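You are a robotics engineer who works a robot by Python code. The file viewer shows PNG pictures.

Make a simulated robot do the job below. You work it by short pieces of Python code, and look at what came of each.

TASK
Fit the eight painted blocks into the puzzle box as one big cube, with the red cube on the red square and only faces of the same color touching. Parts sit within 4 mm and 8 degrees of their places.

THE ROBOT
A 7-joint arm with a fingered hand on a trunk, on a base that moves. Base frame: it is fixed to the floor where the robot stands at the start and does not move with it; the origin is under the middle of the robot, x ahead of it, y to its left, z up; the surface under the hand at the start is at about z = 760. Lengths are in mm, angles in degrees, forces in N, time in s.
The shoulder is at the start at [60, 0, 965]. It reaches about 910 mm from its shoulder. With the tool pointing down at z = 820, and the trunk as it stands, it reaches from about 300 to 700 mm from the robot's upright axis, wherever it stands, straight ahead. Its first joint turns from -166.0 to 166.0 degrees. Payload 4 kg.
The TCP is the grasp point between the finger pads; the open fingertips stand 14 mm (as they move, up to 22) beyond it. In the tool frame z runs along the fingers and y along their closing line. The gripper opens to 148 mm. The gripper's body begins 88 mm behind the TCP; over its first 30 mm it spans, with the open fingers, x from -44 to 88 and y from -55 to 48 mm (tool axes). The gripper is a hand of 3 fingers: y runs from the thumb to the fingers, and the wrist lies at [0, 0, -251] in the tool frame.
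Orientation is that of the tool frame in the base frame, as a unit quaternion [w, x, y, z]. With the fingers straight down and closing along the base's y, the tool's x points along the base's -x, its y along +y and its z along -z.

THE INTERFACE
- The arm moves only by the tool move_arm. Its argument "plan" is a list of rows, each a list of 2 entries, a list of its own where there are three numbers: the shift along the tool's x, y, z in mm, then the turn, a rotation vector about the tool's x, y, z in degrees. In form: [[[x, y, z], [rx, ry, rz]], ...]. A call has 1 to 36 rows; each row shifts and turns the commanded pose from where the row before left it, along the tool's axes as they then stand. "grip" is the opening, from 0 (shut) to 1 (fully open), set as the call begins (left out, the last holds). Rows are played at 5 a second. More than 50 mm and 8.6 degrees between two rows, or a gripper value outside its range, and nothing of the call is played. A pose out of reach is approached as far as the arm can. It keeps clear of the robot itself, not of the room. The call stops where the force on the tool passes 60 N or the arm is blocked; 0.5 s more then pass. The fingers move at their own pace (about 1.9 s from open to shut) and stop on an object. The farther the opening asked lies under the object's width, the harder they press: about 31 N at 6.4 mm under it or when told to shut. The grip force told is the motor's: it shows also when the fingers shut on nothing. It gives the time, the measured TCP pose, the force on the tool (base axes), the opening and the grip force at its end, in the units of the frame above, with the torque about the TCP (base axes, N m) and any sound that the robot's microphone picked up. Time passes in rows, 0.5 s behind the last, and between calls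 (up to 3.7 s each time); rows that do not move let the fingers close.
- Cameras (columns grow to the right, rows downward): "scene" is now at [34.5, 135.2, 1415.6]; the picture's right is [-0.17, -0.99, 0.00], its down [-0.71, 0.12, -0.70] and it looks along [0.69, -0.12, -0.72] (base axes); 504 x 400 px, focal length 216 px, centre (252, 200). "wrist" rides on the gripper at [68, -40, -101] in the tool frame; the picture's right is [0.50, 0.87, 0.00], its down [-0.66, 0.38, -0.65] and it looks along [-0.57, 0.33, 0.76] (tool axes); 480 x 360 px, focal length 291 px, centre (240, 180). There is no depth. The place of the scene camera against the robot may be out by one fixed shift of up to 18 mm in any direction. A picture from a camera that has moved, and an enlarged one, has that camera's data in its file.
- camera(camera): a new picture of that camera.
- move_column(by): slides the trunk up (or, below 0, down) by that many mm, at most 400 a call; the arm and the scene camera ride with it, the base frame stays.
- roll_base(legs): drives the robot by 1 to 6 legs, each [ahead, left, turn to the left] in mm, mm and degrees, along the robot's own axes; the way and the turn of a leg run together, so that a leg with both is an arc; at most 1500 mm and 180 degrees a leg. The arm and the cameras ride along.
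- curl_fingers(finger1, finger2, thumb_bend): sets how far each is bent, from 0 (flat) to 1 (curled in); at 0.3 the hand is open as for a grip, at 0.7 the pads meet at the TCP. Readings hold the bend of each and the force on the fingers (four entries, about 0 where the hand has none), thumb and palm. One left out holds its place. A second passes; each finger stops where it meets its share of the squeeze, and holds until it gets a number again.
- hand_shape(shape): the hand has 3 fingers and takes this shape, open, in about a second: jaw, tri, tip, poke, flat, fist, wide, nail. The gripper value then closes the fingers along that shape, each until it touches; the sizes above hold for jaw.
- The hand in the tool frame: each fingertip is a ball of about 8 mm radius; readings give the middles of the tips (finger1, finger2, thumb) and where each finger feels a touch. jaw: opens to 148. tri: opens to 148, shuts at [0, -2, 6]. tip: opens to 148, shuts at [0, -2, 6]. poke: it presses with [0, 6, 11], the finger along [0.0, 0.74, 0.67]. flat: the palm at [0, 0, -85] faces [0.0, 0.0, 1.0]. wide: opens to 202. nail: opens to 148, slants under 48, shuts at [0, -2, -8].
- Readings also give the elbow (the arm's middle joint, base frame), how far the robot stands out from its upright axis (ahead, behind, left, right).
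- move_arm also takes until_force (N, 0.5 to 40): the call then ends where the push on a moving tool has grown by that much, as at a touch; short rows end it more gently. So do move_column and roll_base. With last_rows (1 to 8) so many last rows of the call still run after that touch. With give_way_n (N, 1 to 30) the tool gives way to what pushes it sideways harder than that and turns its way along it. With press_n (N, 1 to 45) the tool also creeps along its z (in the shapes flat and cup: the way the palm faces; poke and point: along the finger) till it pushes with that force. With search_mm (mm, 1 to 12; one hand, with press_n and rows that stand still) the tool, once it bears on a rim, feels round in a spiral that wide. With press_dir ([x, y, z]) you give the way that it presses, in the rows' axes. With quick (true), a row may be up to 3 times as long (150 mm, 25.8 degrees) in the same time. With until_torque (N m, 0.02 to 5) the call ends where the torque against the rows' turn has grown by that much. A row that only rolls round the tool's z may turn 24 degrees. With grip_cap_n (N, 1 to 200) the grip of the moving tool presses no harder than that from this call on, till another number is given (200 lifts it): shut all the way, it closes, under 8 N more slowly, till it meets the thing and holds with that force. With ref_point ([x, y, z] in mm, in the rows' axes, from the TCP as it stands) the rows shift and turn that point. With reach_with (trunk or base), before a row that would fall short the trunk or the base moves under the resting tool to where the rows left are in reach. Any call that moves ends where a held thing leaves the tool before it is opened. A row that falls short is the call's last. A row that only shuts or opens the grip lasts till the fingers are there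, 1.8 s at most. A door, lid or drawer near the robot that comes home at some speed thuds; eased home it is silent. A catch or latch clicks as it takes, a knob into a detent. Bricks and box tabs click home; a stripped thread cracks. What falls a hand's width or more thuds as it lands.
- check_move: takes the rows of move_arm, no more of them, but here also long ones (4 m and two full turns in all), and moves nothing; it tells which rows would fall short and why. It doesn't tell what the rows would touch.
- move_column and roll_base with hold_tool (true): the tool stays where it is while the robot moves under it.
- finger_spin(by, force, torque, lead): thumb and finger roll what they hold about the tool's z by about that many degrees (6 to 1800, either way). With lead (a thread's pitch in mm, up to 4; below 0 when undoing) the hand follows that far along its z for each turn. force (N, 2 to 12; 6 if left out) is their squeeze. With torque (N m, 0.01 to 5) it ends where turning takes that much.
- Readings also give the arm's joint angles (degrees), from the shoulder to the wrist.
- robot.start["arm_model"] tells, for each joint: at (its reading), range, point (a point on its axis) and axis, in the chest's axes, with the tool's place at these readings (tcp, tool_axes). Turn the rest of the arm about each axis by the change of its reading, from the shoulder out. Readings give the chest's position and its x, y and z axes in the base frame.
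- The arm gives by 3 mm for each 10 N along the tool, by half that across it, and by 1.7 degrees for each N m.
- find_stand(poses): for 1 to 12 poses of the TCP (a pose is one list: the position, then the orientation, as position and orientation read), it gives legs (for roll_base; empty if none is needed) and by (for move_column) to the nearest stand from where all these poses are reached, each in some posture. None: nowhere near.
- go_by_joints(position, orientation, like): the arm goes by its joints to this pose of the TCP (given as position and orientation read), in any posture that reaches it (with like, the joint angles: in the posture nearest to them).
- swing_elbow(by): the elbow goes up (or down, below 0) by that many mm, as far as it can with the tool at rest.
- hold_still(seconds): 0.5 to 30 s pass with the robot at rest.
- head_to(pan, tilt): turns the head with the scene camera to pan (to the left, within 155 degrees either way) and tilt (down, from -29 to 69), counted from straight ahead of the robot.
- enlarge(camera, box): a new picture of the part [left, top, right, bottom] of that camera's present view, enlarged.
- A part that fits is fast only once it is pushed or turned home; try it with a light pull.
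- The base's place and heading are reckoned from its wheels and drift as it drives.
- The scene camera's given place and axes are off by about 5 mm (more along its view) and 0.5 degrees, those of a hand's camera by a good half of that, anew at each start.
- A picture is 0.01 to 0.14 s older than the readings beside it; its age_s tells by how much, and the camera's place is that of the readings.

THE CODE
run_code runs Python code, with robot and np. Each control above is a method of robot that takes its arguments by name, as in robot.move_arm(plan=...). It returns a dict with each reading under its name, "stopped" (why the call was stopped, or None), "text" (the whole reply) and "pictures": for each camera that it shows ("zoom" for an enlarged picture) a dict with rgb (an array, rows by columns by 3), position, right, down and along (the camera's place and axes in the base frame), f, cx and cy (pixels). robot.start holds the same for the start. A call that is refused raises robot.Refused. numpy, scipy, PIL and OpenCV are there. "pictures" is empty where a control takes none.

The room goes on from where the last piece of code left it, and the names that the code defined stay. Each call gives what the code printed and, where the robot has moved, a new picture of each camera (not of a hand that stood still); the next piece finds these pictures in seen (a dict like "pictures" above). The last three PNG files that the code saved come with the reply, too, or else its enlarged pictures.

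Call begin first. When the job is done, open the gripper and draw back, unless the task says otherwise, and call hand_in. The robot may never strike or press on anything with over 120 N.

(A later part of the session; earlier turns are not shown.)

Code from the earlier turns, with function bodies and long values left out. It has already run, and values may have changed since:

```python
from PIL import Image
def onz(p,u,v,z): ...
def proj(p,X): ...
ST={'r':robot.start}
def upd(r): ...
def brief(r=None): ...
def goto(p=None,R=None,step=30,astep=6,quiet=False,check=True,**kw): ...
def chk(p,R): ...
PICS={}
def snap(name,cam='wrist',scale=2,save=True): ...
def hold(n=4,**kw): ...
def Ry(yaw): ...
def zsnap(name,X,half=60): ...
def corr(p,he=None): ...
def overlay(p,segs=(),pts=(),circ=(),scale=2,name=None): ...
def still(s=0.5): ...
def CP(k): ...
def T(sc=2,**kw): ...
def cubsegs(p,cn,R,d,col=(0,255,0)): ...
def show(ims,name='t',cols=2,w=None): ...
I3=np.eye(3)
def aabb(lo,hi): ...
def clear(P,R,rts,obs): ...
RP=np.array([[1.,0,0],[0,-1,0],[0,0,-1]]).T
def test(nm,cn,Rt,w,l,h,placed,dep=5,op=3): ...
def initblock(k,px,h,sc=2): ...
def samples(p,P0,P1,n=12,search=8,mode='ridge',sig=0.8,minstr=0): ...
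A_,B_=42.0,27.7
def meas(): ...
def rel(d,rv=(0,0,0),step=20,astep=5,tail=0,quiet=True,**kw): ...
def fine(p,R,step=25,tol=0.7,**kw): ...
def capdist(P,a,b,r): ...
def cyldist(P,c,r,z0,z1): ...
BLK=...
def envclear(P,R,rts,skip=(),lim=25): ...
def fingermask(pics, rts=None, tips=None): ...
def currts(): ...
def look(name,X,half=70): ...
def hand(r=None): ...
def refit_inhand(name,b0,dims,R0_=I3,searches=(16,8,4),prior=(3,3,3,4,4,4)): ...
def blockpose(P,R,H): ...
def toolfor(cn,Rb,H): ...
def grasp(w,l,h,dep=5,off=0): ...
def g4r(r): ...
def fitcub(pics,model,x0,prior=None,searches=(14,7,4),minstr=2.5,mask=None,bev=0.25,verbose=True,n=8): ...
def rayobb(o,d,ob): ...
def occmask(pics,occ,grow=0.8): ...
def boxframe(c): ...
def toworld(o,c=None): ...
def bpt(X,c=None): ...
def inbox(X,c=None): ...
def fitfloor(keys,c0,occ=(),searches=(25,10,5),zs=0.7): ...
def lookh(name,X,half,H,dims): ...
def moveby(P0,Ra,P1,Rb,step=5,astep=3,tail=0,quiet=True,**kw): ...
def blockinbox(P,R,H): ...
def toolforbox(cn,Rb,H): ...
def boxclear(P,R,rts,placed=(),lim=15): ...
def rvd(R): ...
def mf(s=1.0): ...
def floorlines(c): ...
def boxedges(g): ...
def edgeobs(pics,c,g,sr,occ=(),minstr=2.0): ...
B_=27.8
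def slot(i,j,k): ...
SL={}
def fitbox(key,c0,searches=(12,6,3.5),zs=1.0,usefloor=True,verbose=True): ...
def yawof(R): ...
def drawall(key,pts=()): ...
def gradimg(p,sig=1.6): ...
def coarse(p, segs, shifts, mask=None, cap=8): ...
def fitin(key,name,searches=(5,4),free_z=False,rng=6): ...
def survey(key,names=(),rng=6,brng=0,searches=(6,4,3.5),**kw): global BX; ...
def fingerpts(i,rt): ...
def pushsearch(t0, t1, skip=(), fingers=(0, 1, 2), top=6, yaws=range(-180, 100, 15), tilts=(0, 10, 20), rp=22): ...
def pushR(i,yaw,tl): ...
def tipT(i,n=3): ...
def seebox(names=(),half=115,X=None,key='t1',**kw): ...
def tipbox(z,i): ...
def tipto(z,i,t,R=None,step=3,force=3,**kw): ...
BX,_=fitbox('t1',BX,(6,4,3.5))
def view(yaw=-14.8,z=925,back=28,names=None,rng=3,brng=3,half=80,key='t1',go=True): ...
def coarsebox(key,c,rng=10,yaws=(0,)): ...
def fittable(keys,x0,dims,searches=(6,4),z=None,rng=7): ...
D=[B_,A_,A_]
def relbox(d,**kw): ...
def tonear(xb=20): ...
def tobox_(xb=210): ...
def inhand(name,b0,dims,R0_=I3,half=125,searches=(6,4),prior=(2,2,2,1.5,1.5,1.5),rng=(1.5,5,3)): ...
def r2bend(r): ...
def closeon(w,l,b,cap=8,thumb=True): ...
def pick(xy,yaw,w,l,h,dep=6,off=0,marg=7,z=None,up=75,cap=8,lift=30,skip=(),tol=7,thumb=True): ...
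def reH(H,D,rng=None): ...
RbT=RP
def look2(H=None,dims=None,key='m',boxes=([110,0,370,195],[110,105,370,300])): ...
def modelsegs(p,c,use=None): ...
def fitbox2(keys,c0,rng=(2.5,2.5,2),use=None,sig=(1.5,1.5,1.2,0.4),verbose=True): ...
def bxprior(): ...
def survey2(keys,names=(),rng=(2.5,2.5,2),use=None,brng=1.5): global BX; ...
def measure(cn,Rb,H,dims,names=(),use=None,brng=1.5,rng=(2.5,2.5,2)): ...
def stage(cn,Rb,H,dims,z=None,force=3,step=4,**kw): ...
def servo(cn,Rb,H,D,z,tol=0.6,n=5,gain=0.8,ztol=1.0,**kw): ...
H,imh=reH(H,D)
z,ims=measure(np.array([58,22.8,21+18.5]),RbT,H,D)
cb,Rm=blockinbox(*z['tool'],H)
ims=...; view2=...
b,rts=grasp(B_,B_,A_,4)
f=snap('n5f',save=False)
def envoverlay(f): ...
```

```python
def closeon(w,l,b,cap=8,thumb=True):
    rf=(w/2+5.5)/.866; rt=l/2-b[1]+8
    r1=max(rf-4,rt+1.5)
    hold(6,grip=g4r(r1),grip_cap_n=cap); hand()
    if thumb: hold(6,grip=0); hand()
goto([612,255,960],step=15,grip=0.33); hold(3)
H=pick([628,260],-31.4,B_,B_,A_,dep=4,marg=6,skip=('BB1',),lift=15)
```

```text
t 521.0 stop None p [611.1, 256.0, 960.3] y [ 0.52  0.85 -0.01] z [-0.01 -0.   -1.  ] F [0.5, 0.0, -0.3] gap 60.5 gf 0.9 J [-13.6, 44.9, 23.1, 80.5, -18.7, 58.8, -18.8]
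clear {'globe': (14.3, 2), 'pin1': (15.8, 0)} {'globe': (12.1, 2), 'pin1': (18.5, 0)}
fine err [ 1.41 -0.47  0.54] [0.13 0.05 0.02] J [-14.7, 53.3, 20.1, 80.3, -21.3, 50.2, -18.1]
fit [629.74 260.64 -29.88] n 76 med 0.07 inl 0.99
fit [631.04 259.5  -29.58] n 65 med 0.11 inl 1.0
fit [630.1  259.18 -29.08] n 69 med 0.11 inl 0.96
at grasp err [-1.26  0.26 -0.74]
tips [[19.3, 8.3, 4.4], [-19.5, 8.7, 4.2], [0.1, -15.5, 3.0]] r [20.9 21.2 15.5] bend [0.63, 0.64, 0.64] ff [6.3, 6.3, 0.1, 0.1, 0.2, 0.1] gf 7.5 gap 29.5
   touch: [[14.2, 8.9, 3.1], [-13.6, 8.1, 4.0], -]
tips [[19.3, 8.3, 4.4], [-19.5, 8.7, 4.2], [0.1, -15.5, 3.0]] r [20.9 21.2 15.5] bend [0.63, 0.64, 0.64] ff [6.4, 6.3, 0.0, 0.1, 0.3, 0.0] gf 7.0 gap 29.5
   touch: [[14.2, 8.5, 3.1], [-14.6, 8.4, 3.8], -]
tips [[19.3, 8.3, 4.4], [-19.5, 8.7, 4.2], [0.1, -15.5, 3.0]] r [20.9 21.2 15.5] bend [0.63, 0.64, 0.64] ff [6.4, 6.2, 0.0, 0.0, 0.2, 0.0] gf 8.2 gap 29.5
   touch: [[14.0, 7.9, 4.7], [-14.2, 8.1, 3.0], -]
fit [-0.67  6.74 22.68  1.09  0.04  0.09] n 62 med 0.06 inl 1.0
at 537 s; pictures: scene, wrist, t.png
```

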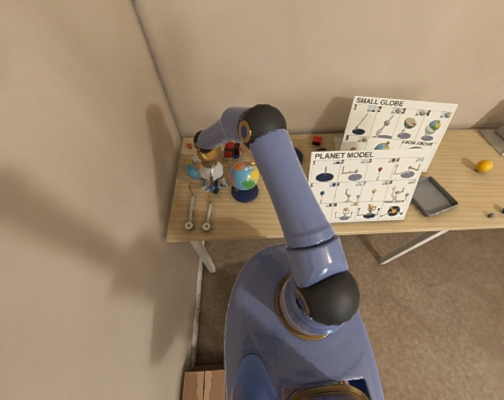

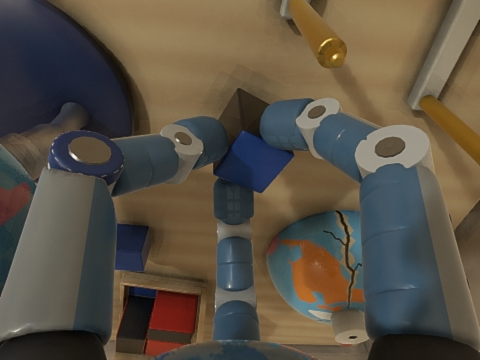

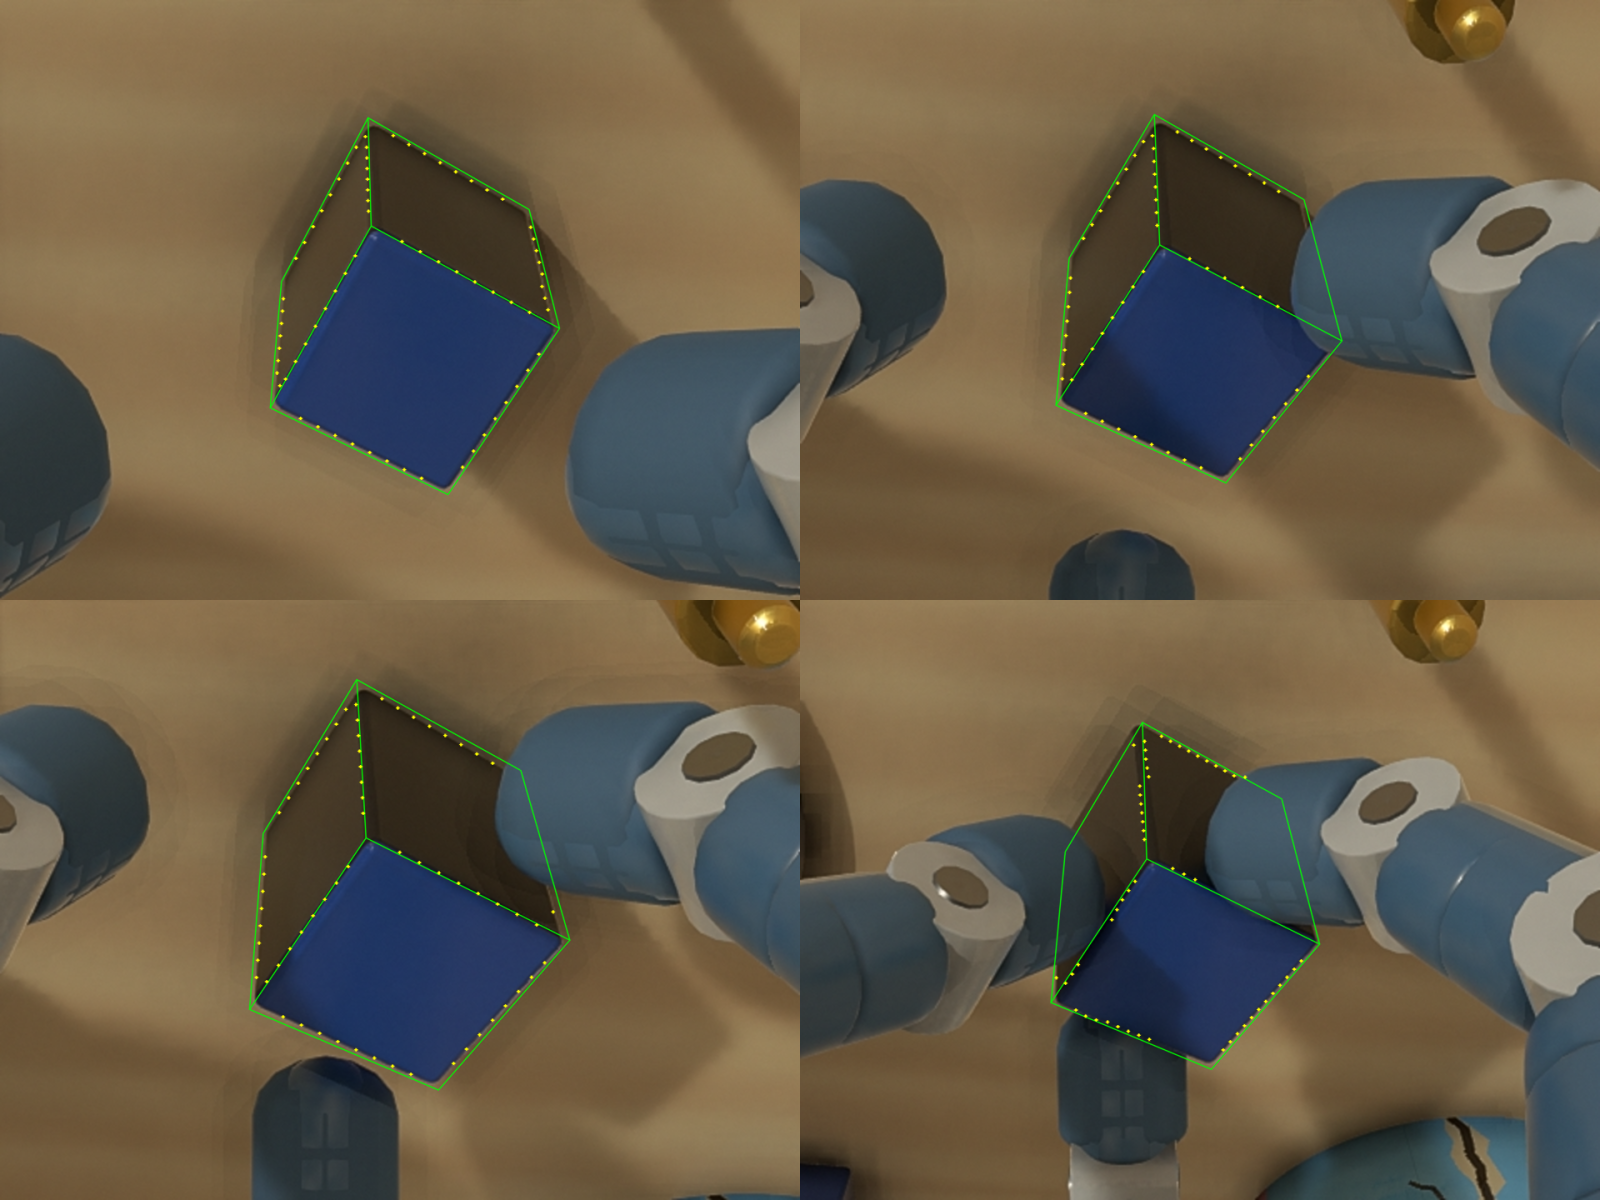

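```python
D=[B_,B_,A_]
H1,_=reH(H,D); still(12); H2,imh=reH(H1,D); print(H1,H2); hand(); show(imh); H=H2
```

```text
fit [-0.2   5.79 21.91  2.18 -0.64  0.37] n 71 med 0.07 inl 0.99
fit [-0.08  5.7  21.72 -0.05 -0.26 -0.03] n 72 med 0.05 inl 1.0
[-0.2   5.79 21.91  3.27 -0.6   0.46] [-0.08  5.7  21.72  3.22 -0.86  0.44]
tips [[19.3, 8.3, 4.4], [-19.5, 8.7, 4.2], [0.1, -15.5, 3.0]] r [20.9 21.2 15.5] bend [0.63, 0.64, 0.64] ff [6.4, 6.3, 0.1, 0.0, 0.3, 0.0] gf 7.4 gap 29.5
   touch: [[14.7, 8.0, 4.9], [-14.0, 7.5, 4.8], -]
at 550 s; pictures: scene, wrist, t.png
```

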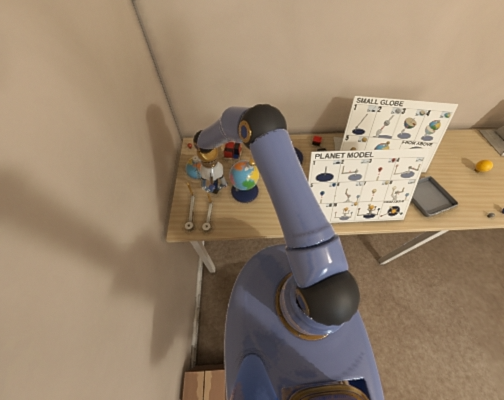

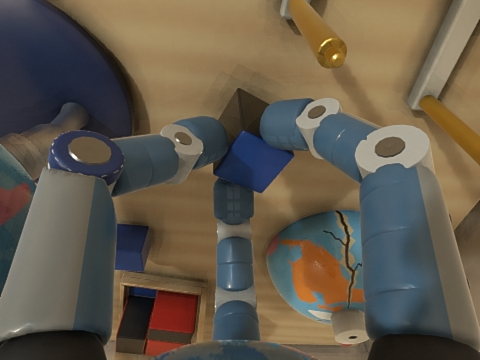

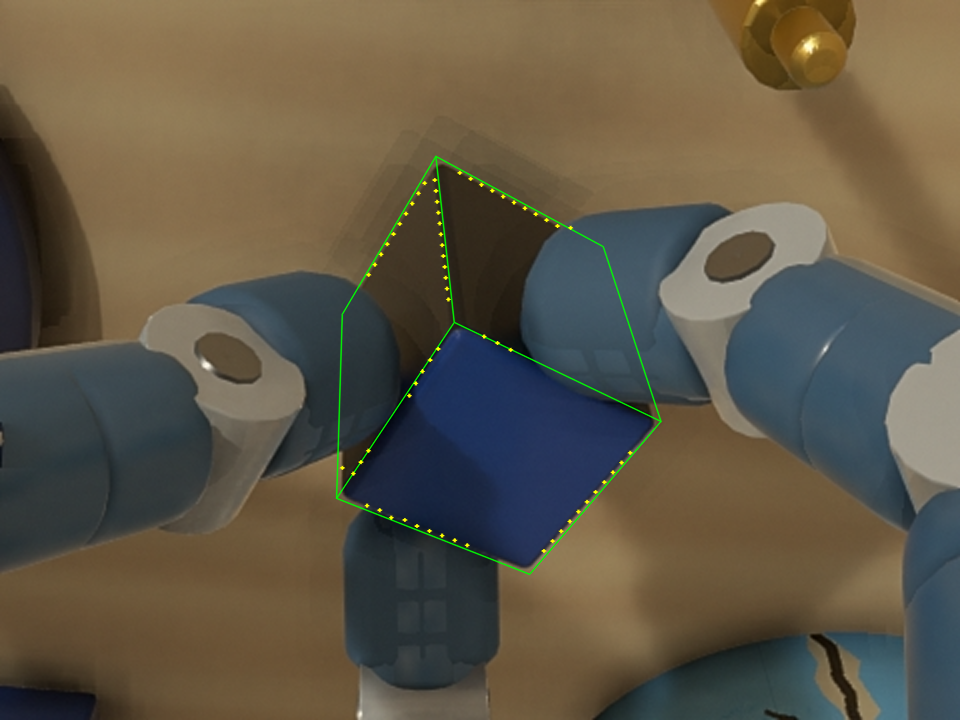

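```python
del BLK['BB1']
rel([-3,4,70],step=10); rel([0,0,110],step=15)
tobox_()
goto([800,160,1040],Ry(-15.8),quiet=True,step=20)
goto([815,150,945],Ry(-15.8),step=15)
H,imh=reH(H,D); hand(); print(H)
BXH=[np.array([849.3,162.4,766.6,164.4])]
ks=look2(H,D); ims=survey2(ks,[],rng=(7,7,.8)); BXH=[BX.copy()]; z=PICS[ks[0]]; show(imh+ims[:1])
```

```text
t 559.9 stop None p [592.6, 98.0, 1067.0] y [0.49 0.87 0.  ] z [-0.    0.01 -1.  ] F [-0.3, 0.6, -0.4] gap 29.6 gf 8.2 J [8.7, 2.4, 26.5, 122.2, -1.0, 55.6, -42.8]
[210.8, 3.1, -0.7]
t 564.3 stop None p [813.4, 148.7, 943.0] y [0.27 0.96 0.  ] z [ 0.  0. -1.] F [-0.5, 0.0, -0.4] gap 29.6 gf 8.1 J [-2.6, 49.0, 22.2, 75.9, -19.4, 58.7, -47.1]
fit [ 0.27  5.64 21.19 -0.29  0.19  0.03] n 72 med 0.04 inl 1.0
tips [[19.3, 8.3, 4.4], [-19.5, 8.7, 4.2], [0.2, -15.0, 2.2]] r [20.9 21.2 15. ] bend [0.63, 0.64, 0.64] ff [6.2, 6.2, 0.1, 0.1, 0.3, 0.1] gf 7.9 gap 29.6
   touch: [[13.4, 8.0, 3.9], [-13.4, 7.4, 3.9], -]
[ 0.27  5.64 21.19  2.93 -0.67  0.46]
box [847.86 161.82 764.57 164.7 ] n 170 med 0.18 score 3.82
at 565 s; pictures: scene, wrist, t.png
```

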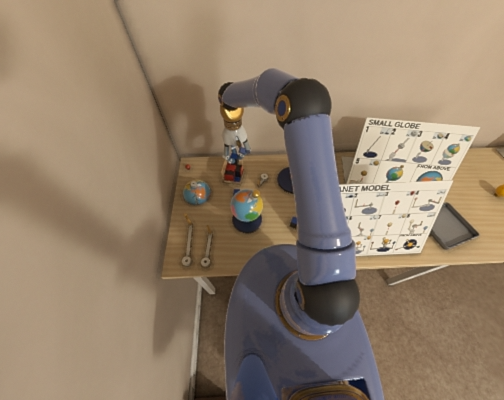

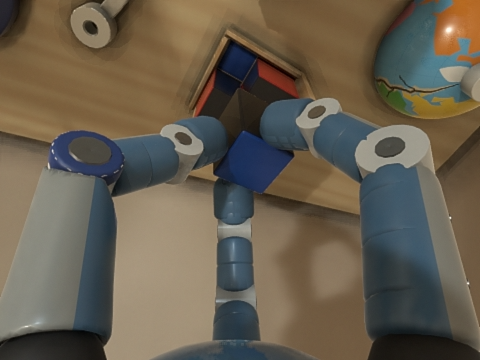

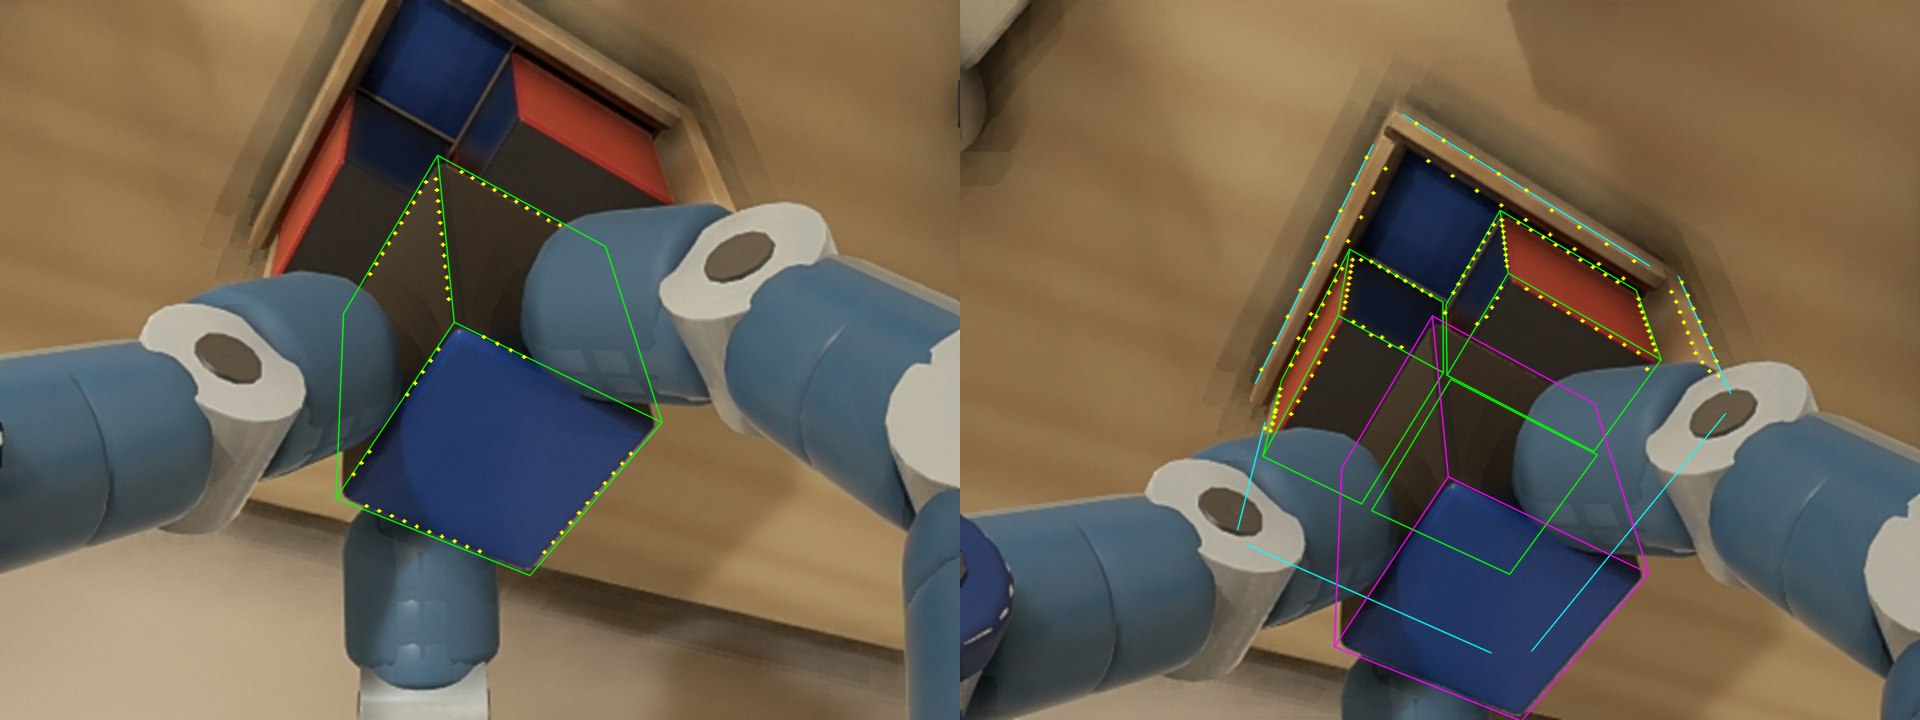

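```python
H[:3]=[0.1,5.7,21.5]
cnT=np.array([58.0,58.5,21]); RbT=RP
z,ims0=stage(cnT+[4,4,55],RbT,H,D,z,step=8)
z,ims=stage(cnT+[3,3,22],RbT,H,D,z,step=3)
z,ims=servo(cnT+[0,0,17],RbT,H,D,z); print(mf()); hand(); show(ims0+ims)
```

```text
box [845.44 161.05 769.2  164.04] n 136 med 0.2 score 3.46
held err [-3.62 -1.54 -1.32] [0.4  0.04 0.53] u 44.3..72.4 v 46.8..75.1 zmin 53.6 {}
box [849.88 161.   766.52 164.18] n 123 med 0.12 score 3.44
held err [4.45 2.67 2.17] [-0.05 -0.05 -0.14] u 51.5..79.4 v 50.2..78.1 zmin 24.1 {}
box [849.85 162.25 766.05 164.15] n 131 med 0.13 score 3.41
held err [0.83 1.53 1.79] [-0.09 -0.03 -0.13] u 44.9..72.8 v 46.1..74.0 zmin 18.8 {'rbb': (5.3, 1)}
box [849.02 162.5  767.68 164.22] n 129 med 0.12 score 3.5
held err [0.88 0.36 0.19] [-0.03  0.04 -0.11] u 44.9..72.8 v 44.9..72.8 zmin 17.2 {'rbb': (3.7, 1)}
box [851.14 161.56 766.38 164.16] n 126 med 0.12 score 3.31
held err [-0.07  0.09 -0.64] [-0.02 -0.07 -0.09] u 44.0..71.9 v 44.7..72.5 zmin 16.3 {'rbb': (2.9, 1), 'rba': (7.7, 1)}
[-0.11  0.53 -0.24]
tips [[19.3, 8.3, 4.4], [-19.5, 8.7, 4.2], [0.2, -15.0, 2.2]] r [20.9 21.2 15. ] bend [0.63, 0.64, 0.64] ff [6.4, 6.0, 0.0, 0.1, 0.4, 0.1] gf 7.6 gap 29.6
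   touch: [[14.0, 8.3, 4.3], [-14.0, 8.4, 4.9], [-0.4, -7.0, 2.4]]
at 578 s; pictures: scene, wrist, t.png
```

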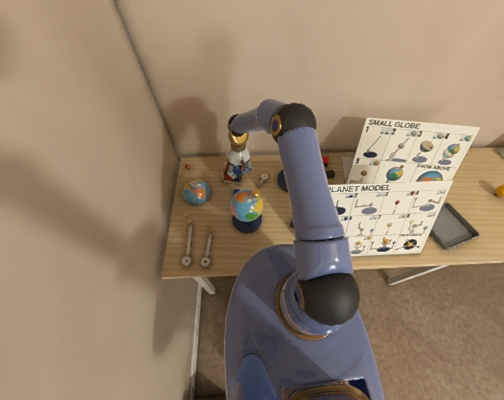

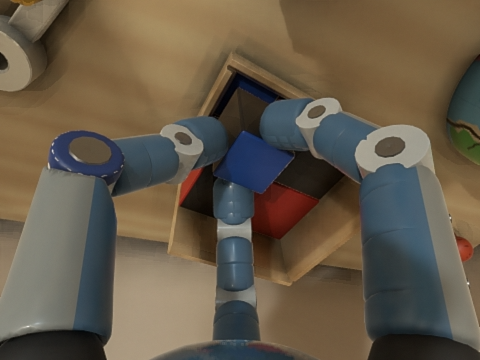

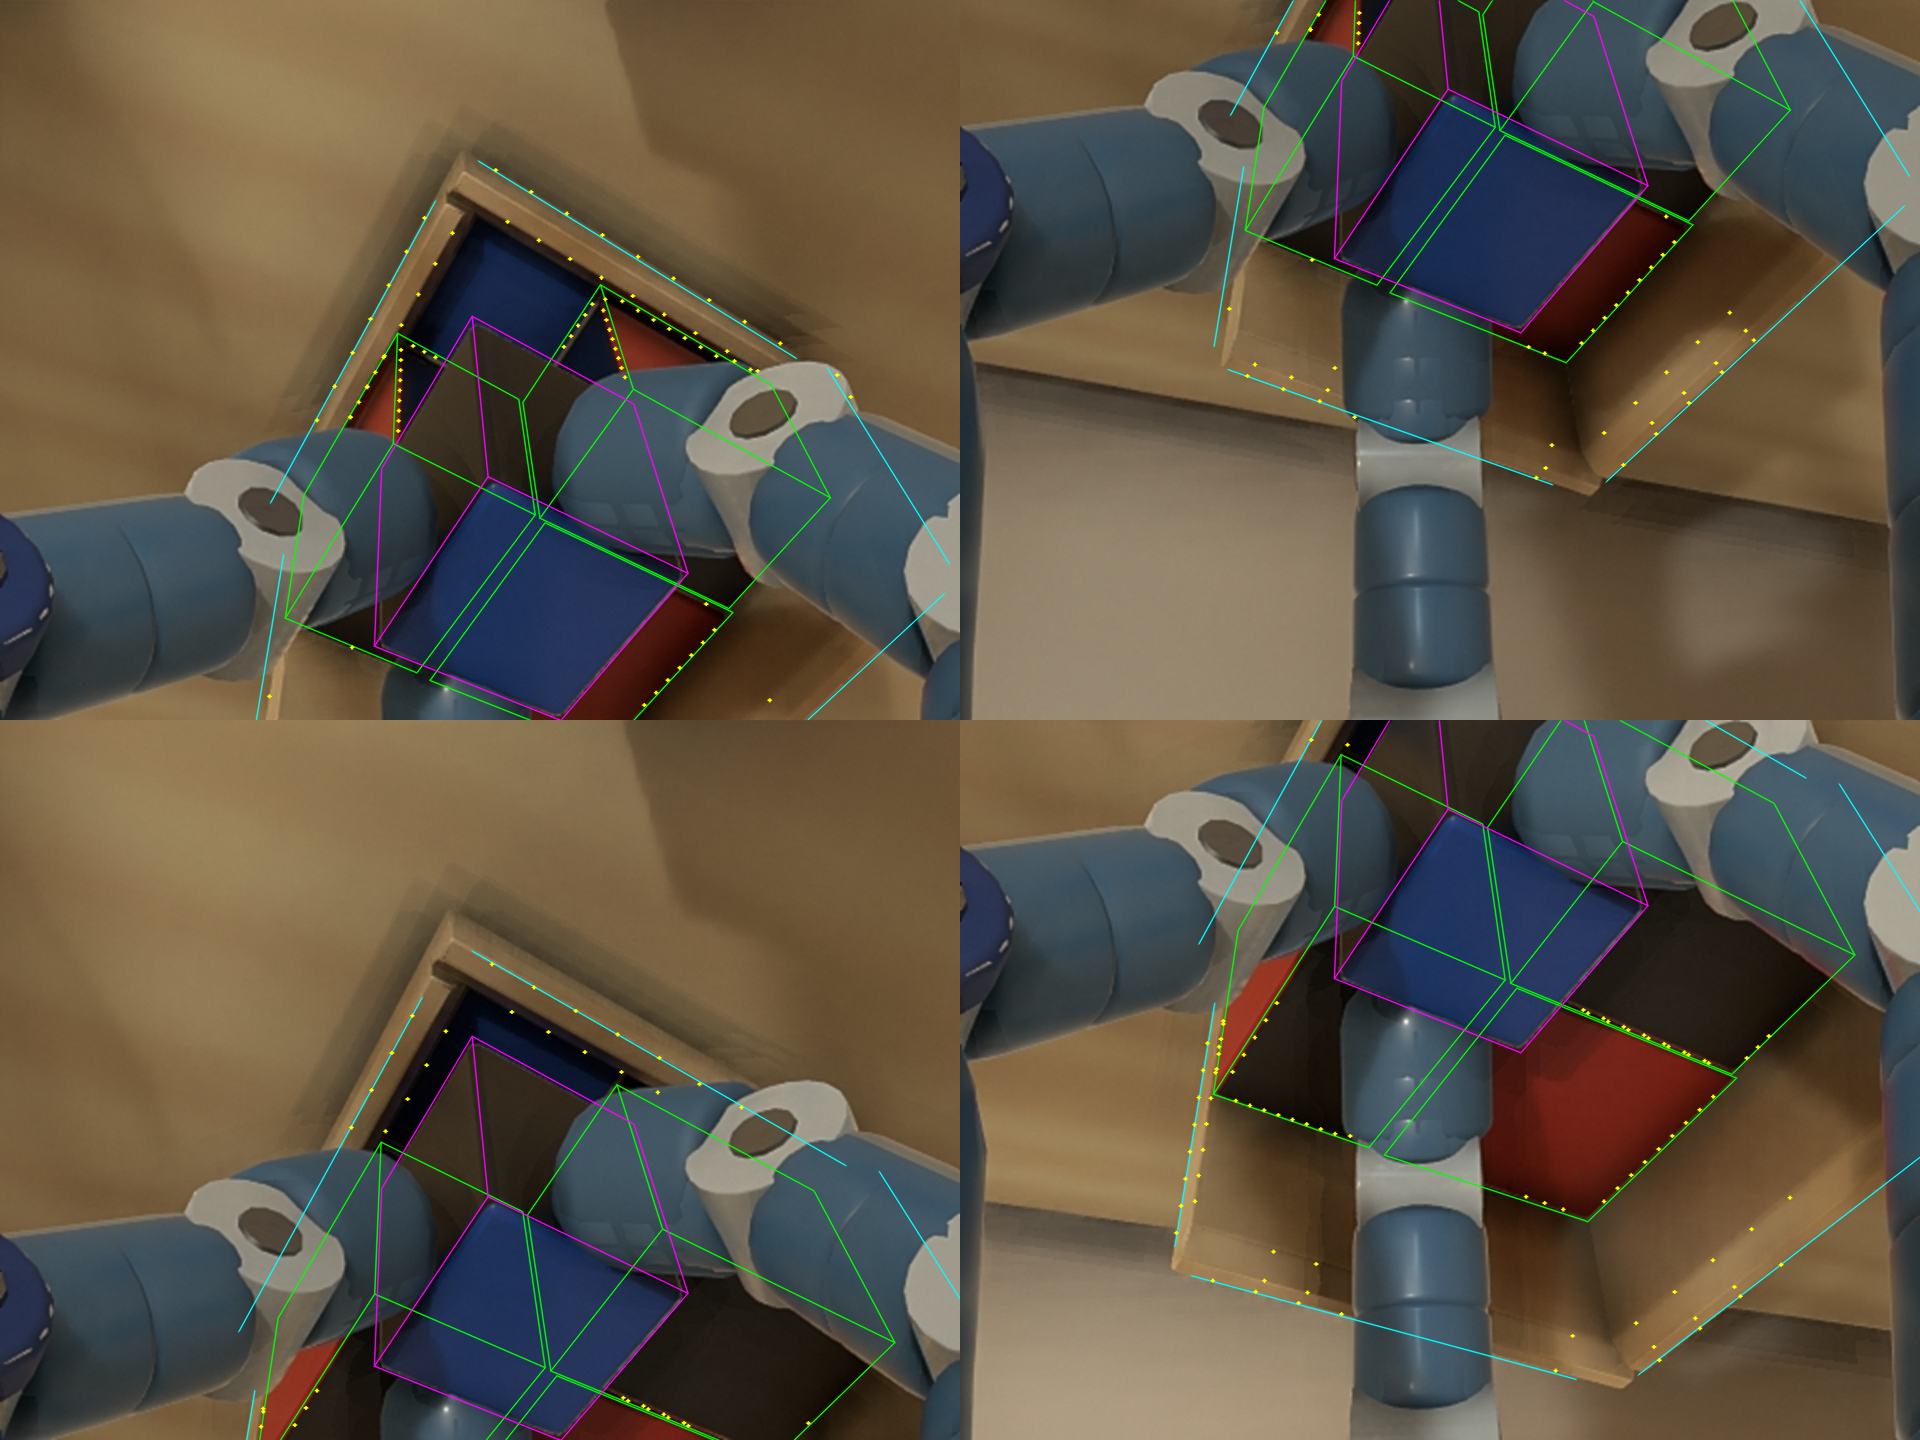

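```python
def lowertouch(n=5,d=0.7,thr=0.5):
    f0=mf(.6)
    for i in range(n):
        rel([0,0,-d]); f=mf(.6)
        if f[2]-min(f0[2],0)>thr: print('touch',f); return True
    print('no touch',f); return False
lowertouch()
H,imh=reH(H,D); print(H)
z,ims=measure(cnT+[0,0,14],RbT,H,D); hand(); show(ims+imh,cols=3,w=1920)
```

```text
touch [ 0.33 -0.17  2.5 ]
fit [ 0.57  5.12 20.57  0.94 -0.37 -0.17] n 72 med 0.09 inl 1.0
[ 0.57  5.12 20.57  3.87 -1.05  0.29]
box [849.41 161.92 766.59 164.2 ] n 126 med 0.11 score 3.37
held err [ 0.6  -0.56  2.19] [0.83 0.46 0.08] u 44.5..72.7 v 43.7..72.2 zmin 15.9 {'red': (6.6, 1), 'rbb': (1.8, 1), 'rba': (6.1, 1)}
tips [[20.2, 7.3, 3.9], [-19.8, 7.0, 4.1], [0.2, -15.0, 2.2]] r [21.1 20.6 15. ] bend [0.64, 0.64, 0.64] ff [6.1, 8.7, 0.0, 0.1, 0.5, 0.1] gf 8.0 gap 29.6
   touch: [[13.8, 7.6, 3.8], [-16.3, 5.6, 6.2], [-0.1, -6.6, 3.3]]
at 584 s; pictures: scene, wrist, t.png
```

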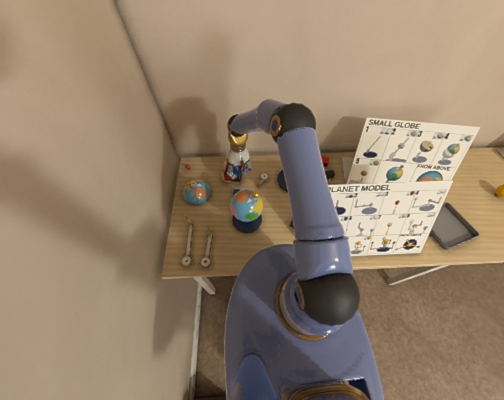

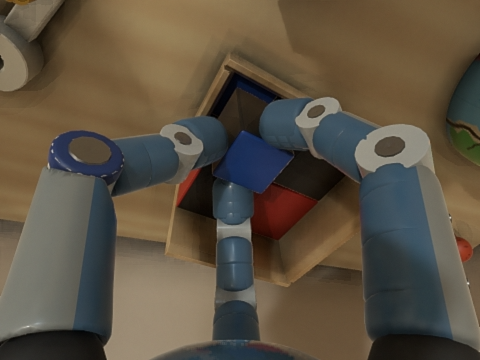

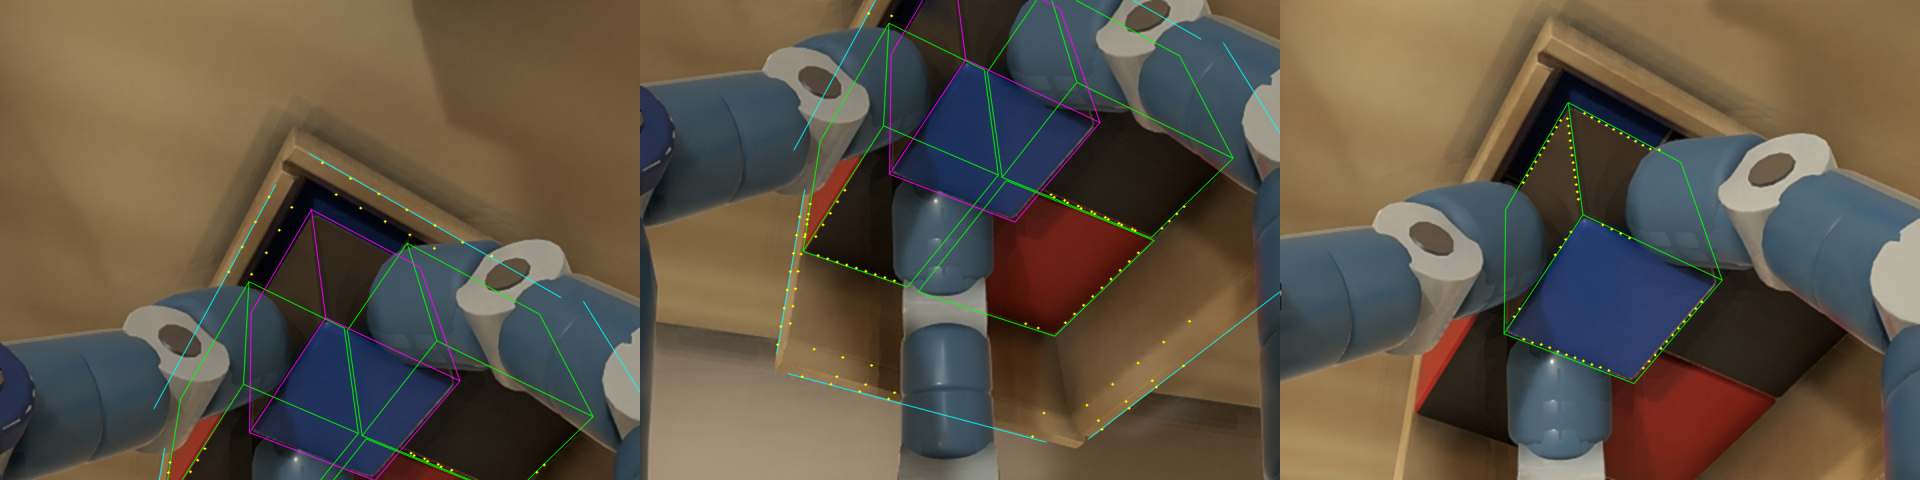

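```python
def unload():
    for i in range(4):
        rel([0,0,0.7]); f=mf(.6)
        if f[2]<0.4: break
    print('unloaded',f)
unload()
H[0]=0.2;H[1]=5.4;H[2]=21.2
z,ims=measure(cnT+[0,0,15.5],RbT,H,D)
cb,Rm=blockinbox(*z['tool'],H)
if np.abs(cb[:2]-[57.9,58.3]).max()>0.7:
    z,ims=servo(np.array([57.9,58.3,cb[2]]),RbT,H,D,z,tol=.6,n=3); cb,Rm=blockinbox(*z['tool'],H)
print(mf(),cb)
if np.abs(cb[:2]-[57.9,58.3]).max()<0.8:
    hold(3,grip=0,grip_cap_n=4); hand()
    r=upd(robot.curl_fingers(finger1=0.585,finger2=0.585,thumb_bend=0.61)); brief(); hand()
    SL['bbs']=(np.array([58,58.4,21]),I3,np.array([B_,B_,A_]))
    relbox([2,2,25],step=4,until_force=3); relbox([0,0,50],step=15)
    hold(5,grip=0.8,grip_cap_n=8)
    ims=view2(use=['red','rbb','rba'],back=30,brng=2)
show(ims)
```

```text
unloaded [-0.21 -0.26 -0.06]
box [849.03 162.41 766.17 164.11] n 128 med 0.12 score 3.4
held err [ 0.7  -0.11  0.88] [0.89 0.32 0.04] u 44.7..72.7 v 44.2..72.6 zmin 16.1 {'red': (7.6, 1), 'rbb': (2.6, 1), 'rba': (7.1, 1)}
box [850.83 162.28 765.78 164.21] n 128 med 0.12 score 3.4
held err [-0.06  0.63 -0.1 ] [0.09 0.21 0.01] u 43.9..71.8 v 45.0..72.9 zmin 16.2 {'rbb': (2.5, 1), 'rba': (7.7, 1)}
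box [849.08 162.96 766.1  164.19] n 125 med 0.13 score 3.43
held err [-0.12  0.56  0.57] [0.05 0.17 0.06] u 43.8..71.8 v 44.9..72.8 zmin 16.9 {'rbb': (3.2, 1)}
[ 0.04  0.03 -0.22] [57.78 58.86 37.94]
tips [[19.2, 8.6, 5.1], [-20.0, 9.6, 5.5], [0.1, -17.6, 3.6]] r [20.9 22.1 17.6] bend [0.63, 0.63, 0.63] ff [3.9, 3.0, 0.0, 0.1, 0.0, 0.0] gf 4.6 gap 29.6
   touch: [[13.8, 8.9, 5.0], [-13.9, 9.3, 5.3], -]
t 594.1 stop None p [830.8, 144.7, 824.0] y [0.27 0.96 0.06] z [ 0.    0.07 -1.  ] F [0.5, 0.4, -0.6] gap 31.2 gf 0.3 J [-1.4, 62.8, 21.0, 72.1, -20.3, 47.8, -50.0]
tips [[24.9, 14.4, 5.5], [-24.0, 12.8, 4.3], [-0.9, -24.8, 6.6]] r [28.8 27.2 24.8] bend [0.59, 0.6, 0.61] ff [0.0, 0.1, 0.1, 0.0, 0.0, 0.1] gf 0.3 gap 31.2
box [848.12 161.06 767.58 164.24] n 283 med 0.22 score 3.67
red u 0.4..42.4 v 0.2..42.2 yaw 0.5 z 0.0 n 46 inl 0.98
rbb u 0.3..42.3 v 44.9..72.7 yaw -0.9 z 0.0 n 69 inl 0.83
rba u 42.4..70.2 v 0.4..42.4 yaw 1.1 z 0.0 n 66 inl 0.8
bbs u 43.5..71.3 v 43.3..71.1 yaw -0.7 z 0.0 n 87 inl 0.78
at 602 s; pictures: scene, wrist, t.png
```

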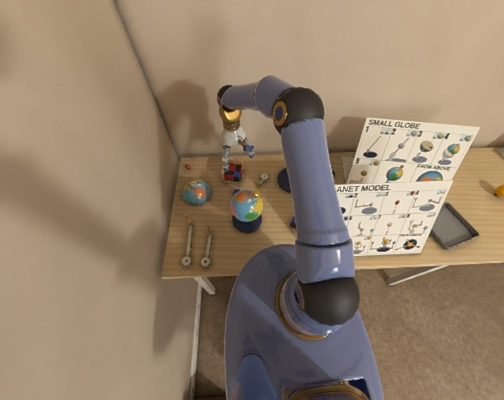

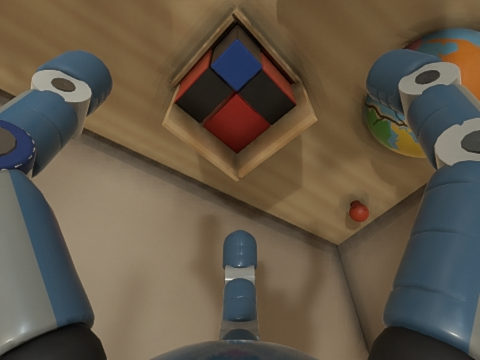

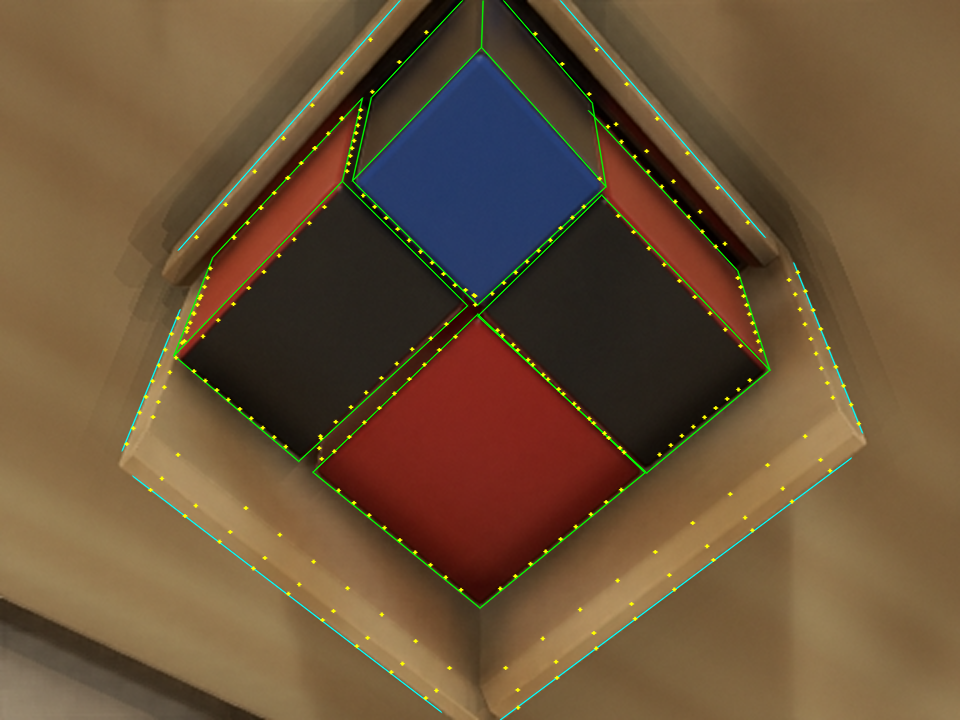

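```python
goto([800,160,1050],step=25,quiet=True)
r=chk([680,250,1060],Ry(-170))
goto([680,250,1060],Ry(-170)); still(.5); f=snap('self1')
goto([640,290,1060],Ry(-150)); still(.5); f=snap('self2')
print(ST['r']['robot x, y, heading'],ST['r']['chest position'],ST['r']['stands out'])
```

```text
every row is in reach
fingertips at the last pose, as now bent (base frame): [[741.0, 228.0, 1055.0], [627.0, 207.0, 1055.0], [667.0, 317.0, 1055.0]]
t 609.3 stop None p [677.3, 252.7, 1062.9] y [ 0.17 -0.98  0.  ] z [ 0.01 -0.   -1.  ] F [-0.6, -1.1, -0.2] gap 116.5 gf 0.0 J [-36.4, 24.5, -5.1, 92.6, 2.0, 62.6, 110.3]
t 611.1 stop None p [641.0, 288.5, 1056.6] y [ 0.5  -0.86 -0.  ] z [-0.  0. -1.] F [-0.6, -0.4, 0.3] gap 116.5 gf 0.1 J [-38.4, 23.4, 0.1, 95.0, 0.2, 61.5, 97.6]
[210.4, 3.1, -0.7] [211.4, 1.3, 1134.7] [510.0, 325.0, 389.0, 282.0]
at 612 s; pictures: scene, wrist, self1.png, self2.png
```

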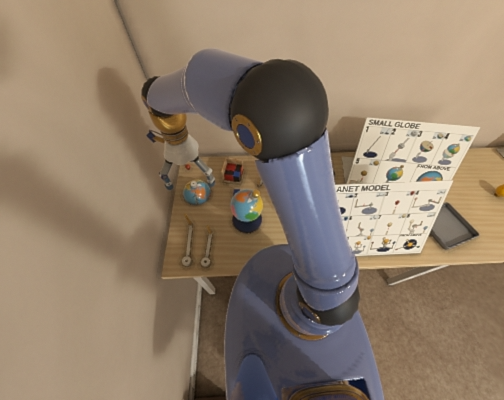

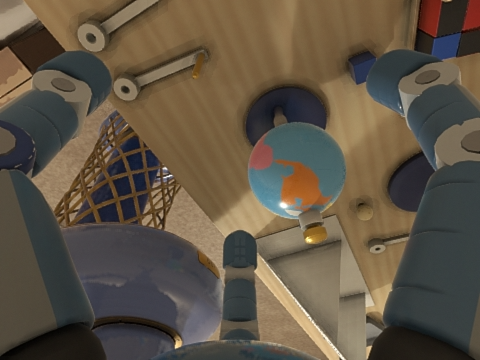

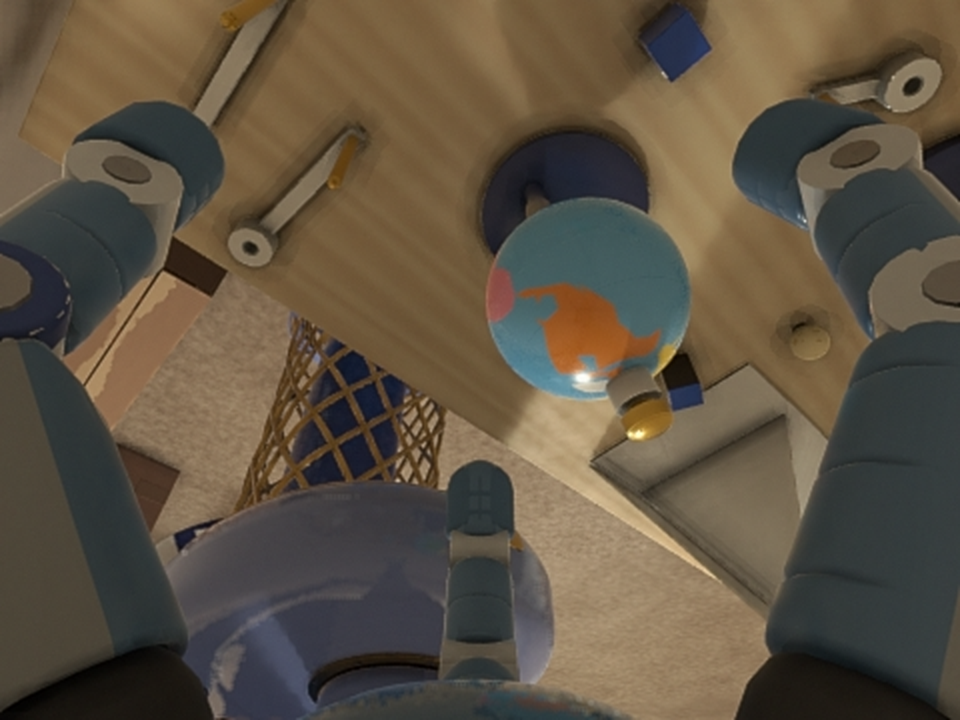

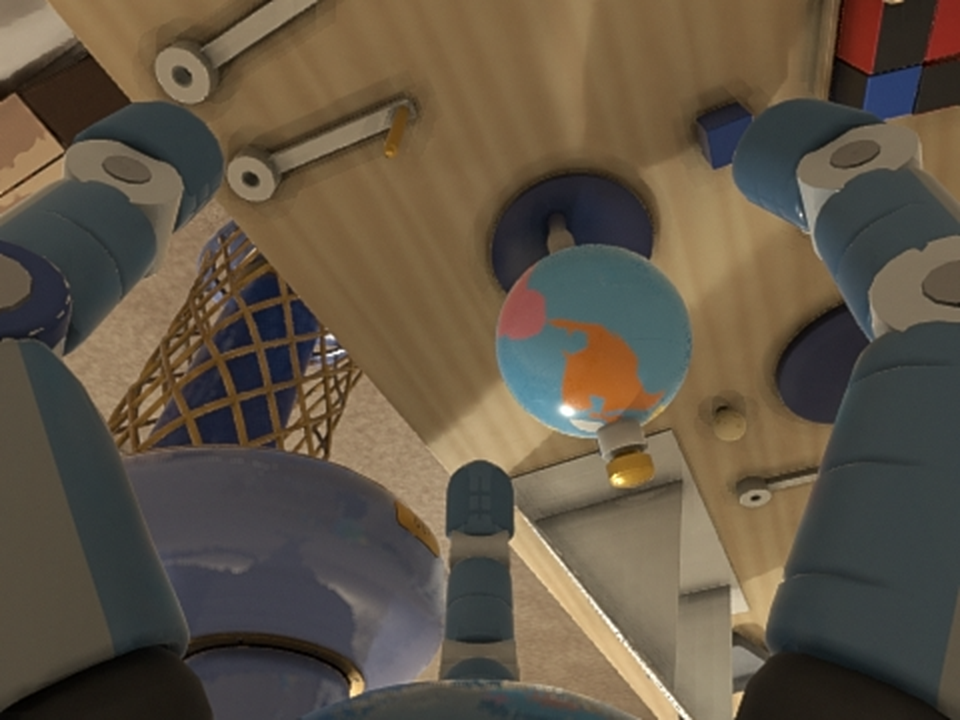

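```python
print(T(self1=(521,548),self2=(436,554)))
S=seen['scene']
for z in (850,880,910,940,970):
    print(z,'scene front',onz(S,282,246,z).round(0),'self2',[onz(CP('self2'),u/2,v/2,z).round(0) for u,v in [(370,478),(420,520),(447,585)]],'self1',[onz(CP('self1'),u/2,v/2,z).round(0) for u,v in [(430,488),(553,610)]],'board x',round(441+(z-760)*159/255))
```

```text
(array([432.44,   2.61, 901.62]), [array([-0. , -0.1]), array([-0. ,  0.1])])
850 scene front [482.  16. 850.] self2 [array([399.,  60., 850.]), array([402., -12., 850.]), array([ 361., -123.,  850.])] self1 [array([392.,  69., 850.]), array([ 302., -169.,  850.])] board x 497
880 scene front [472.  21. 880.] self2 [array([426.,  89., 880.]), array([429.,  24., 880.]), array([392., -77., 880.])] self1 [array([425.,  92., 880.]), array([ 344., -124.,  880.])] board x 516
910 scene front [462.  26. 910.] self2 [array([453., 117., 910.]), array([455.,  59., 910.]), array([423., -31., 910.])] self1 [array([458., 114., 910.]), array([385., -80., 910.])] board x 535
940 scene front [451.  32. 940.] self2 [array([480., 146., 940.]), array([482.,  94., 940.]), array([453.,  15., 940.])] self1 [array([491., 136., 940.]), array([427., -35., 940.])] board x 553
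970 scene front [441.  37. 970.] self2 [array([507., 174., 970.]), array([509., 130., 970.]), array([484.,  61., 970.])] self1 [array([524., 158., 970.]), array([468.,  10., 970.])] board x 572
at 612 s; pictures: none, as the robot has not moved
```

```python
goto([700,100,1110],Ry(-90))
r=upd(robot.roll_base(legs=[[0,-190,0]])); brief(); print(r['robot x, y, heading'])
goto([790,-225,1090],Ry(-80),step=20); still(.5); f=snap('f1')
zsnap('f1z',[855,-271,775],70)
Image.fromarray(PICS['f1z']['rgb']).resize((960,720),Image.LANCZOS).save('t.png')
```

```text
t 614.0 stop None p [700.7, 98.5, 1112.4] y [1. 0. 0.] z [ 0. -0. -1.] F [-0.3, 0.1, -0.1] gap 116.5 gf 0.1 J [-11.3, 15.9, 2.7, 95.8, -0.9, 68.4, 13.5]
t 615.7 stop None p [698.8, -88.9, 1112.9] y [ 1.   -0.01  0.  ] z [ 0. -0. -1.] F [-0.1, -1.1, -0.5] gap 116.5 gf 0.1 J [-11.4, 15.9, 2.7, 95.8, -1.0, 68.4, 13.8]
[205.1, -186.7, -0.9]
t 617.9 stop None p [791.3, -224.5, 1088.6] y [ 0.99  0.17 -0.  ] z [-0.    0.01 -1.  ] F [-0.6, -0.7, 0.3] gap 116.5 gf 0.0 J [3.8, 31.4, 0.4, 76.4, 0.0, 72.5, -14.2]
at 618 s; pictures: scene, wrist, f1.png, t.png
```

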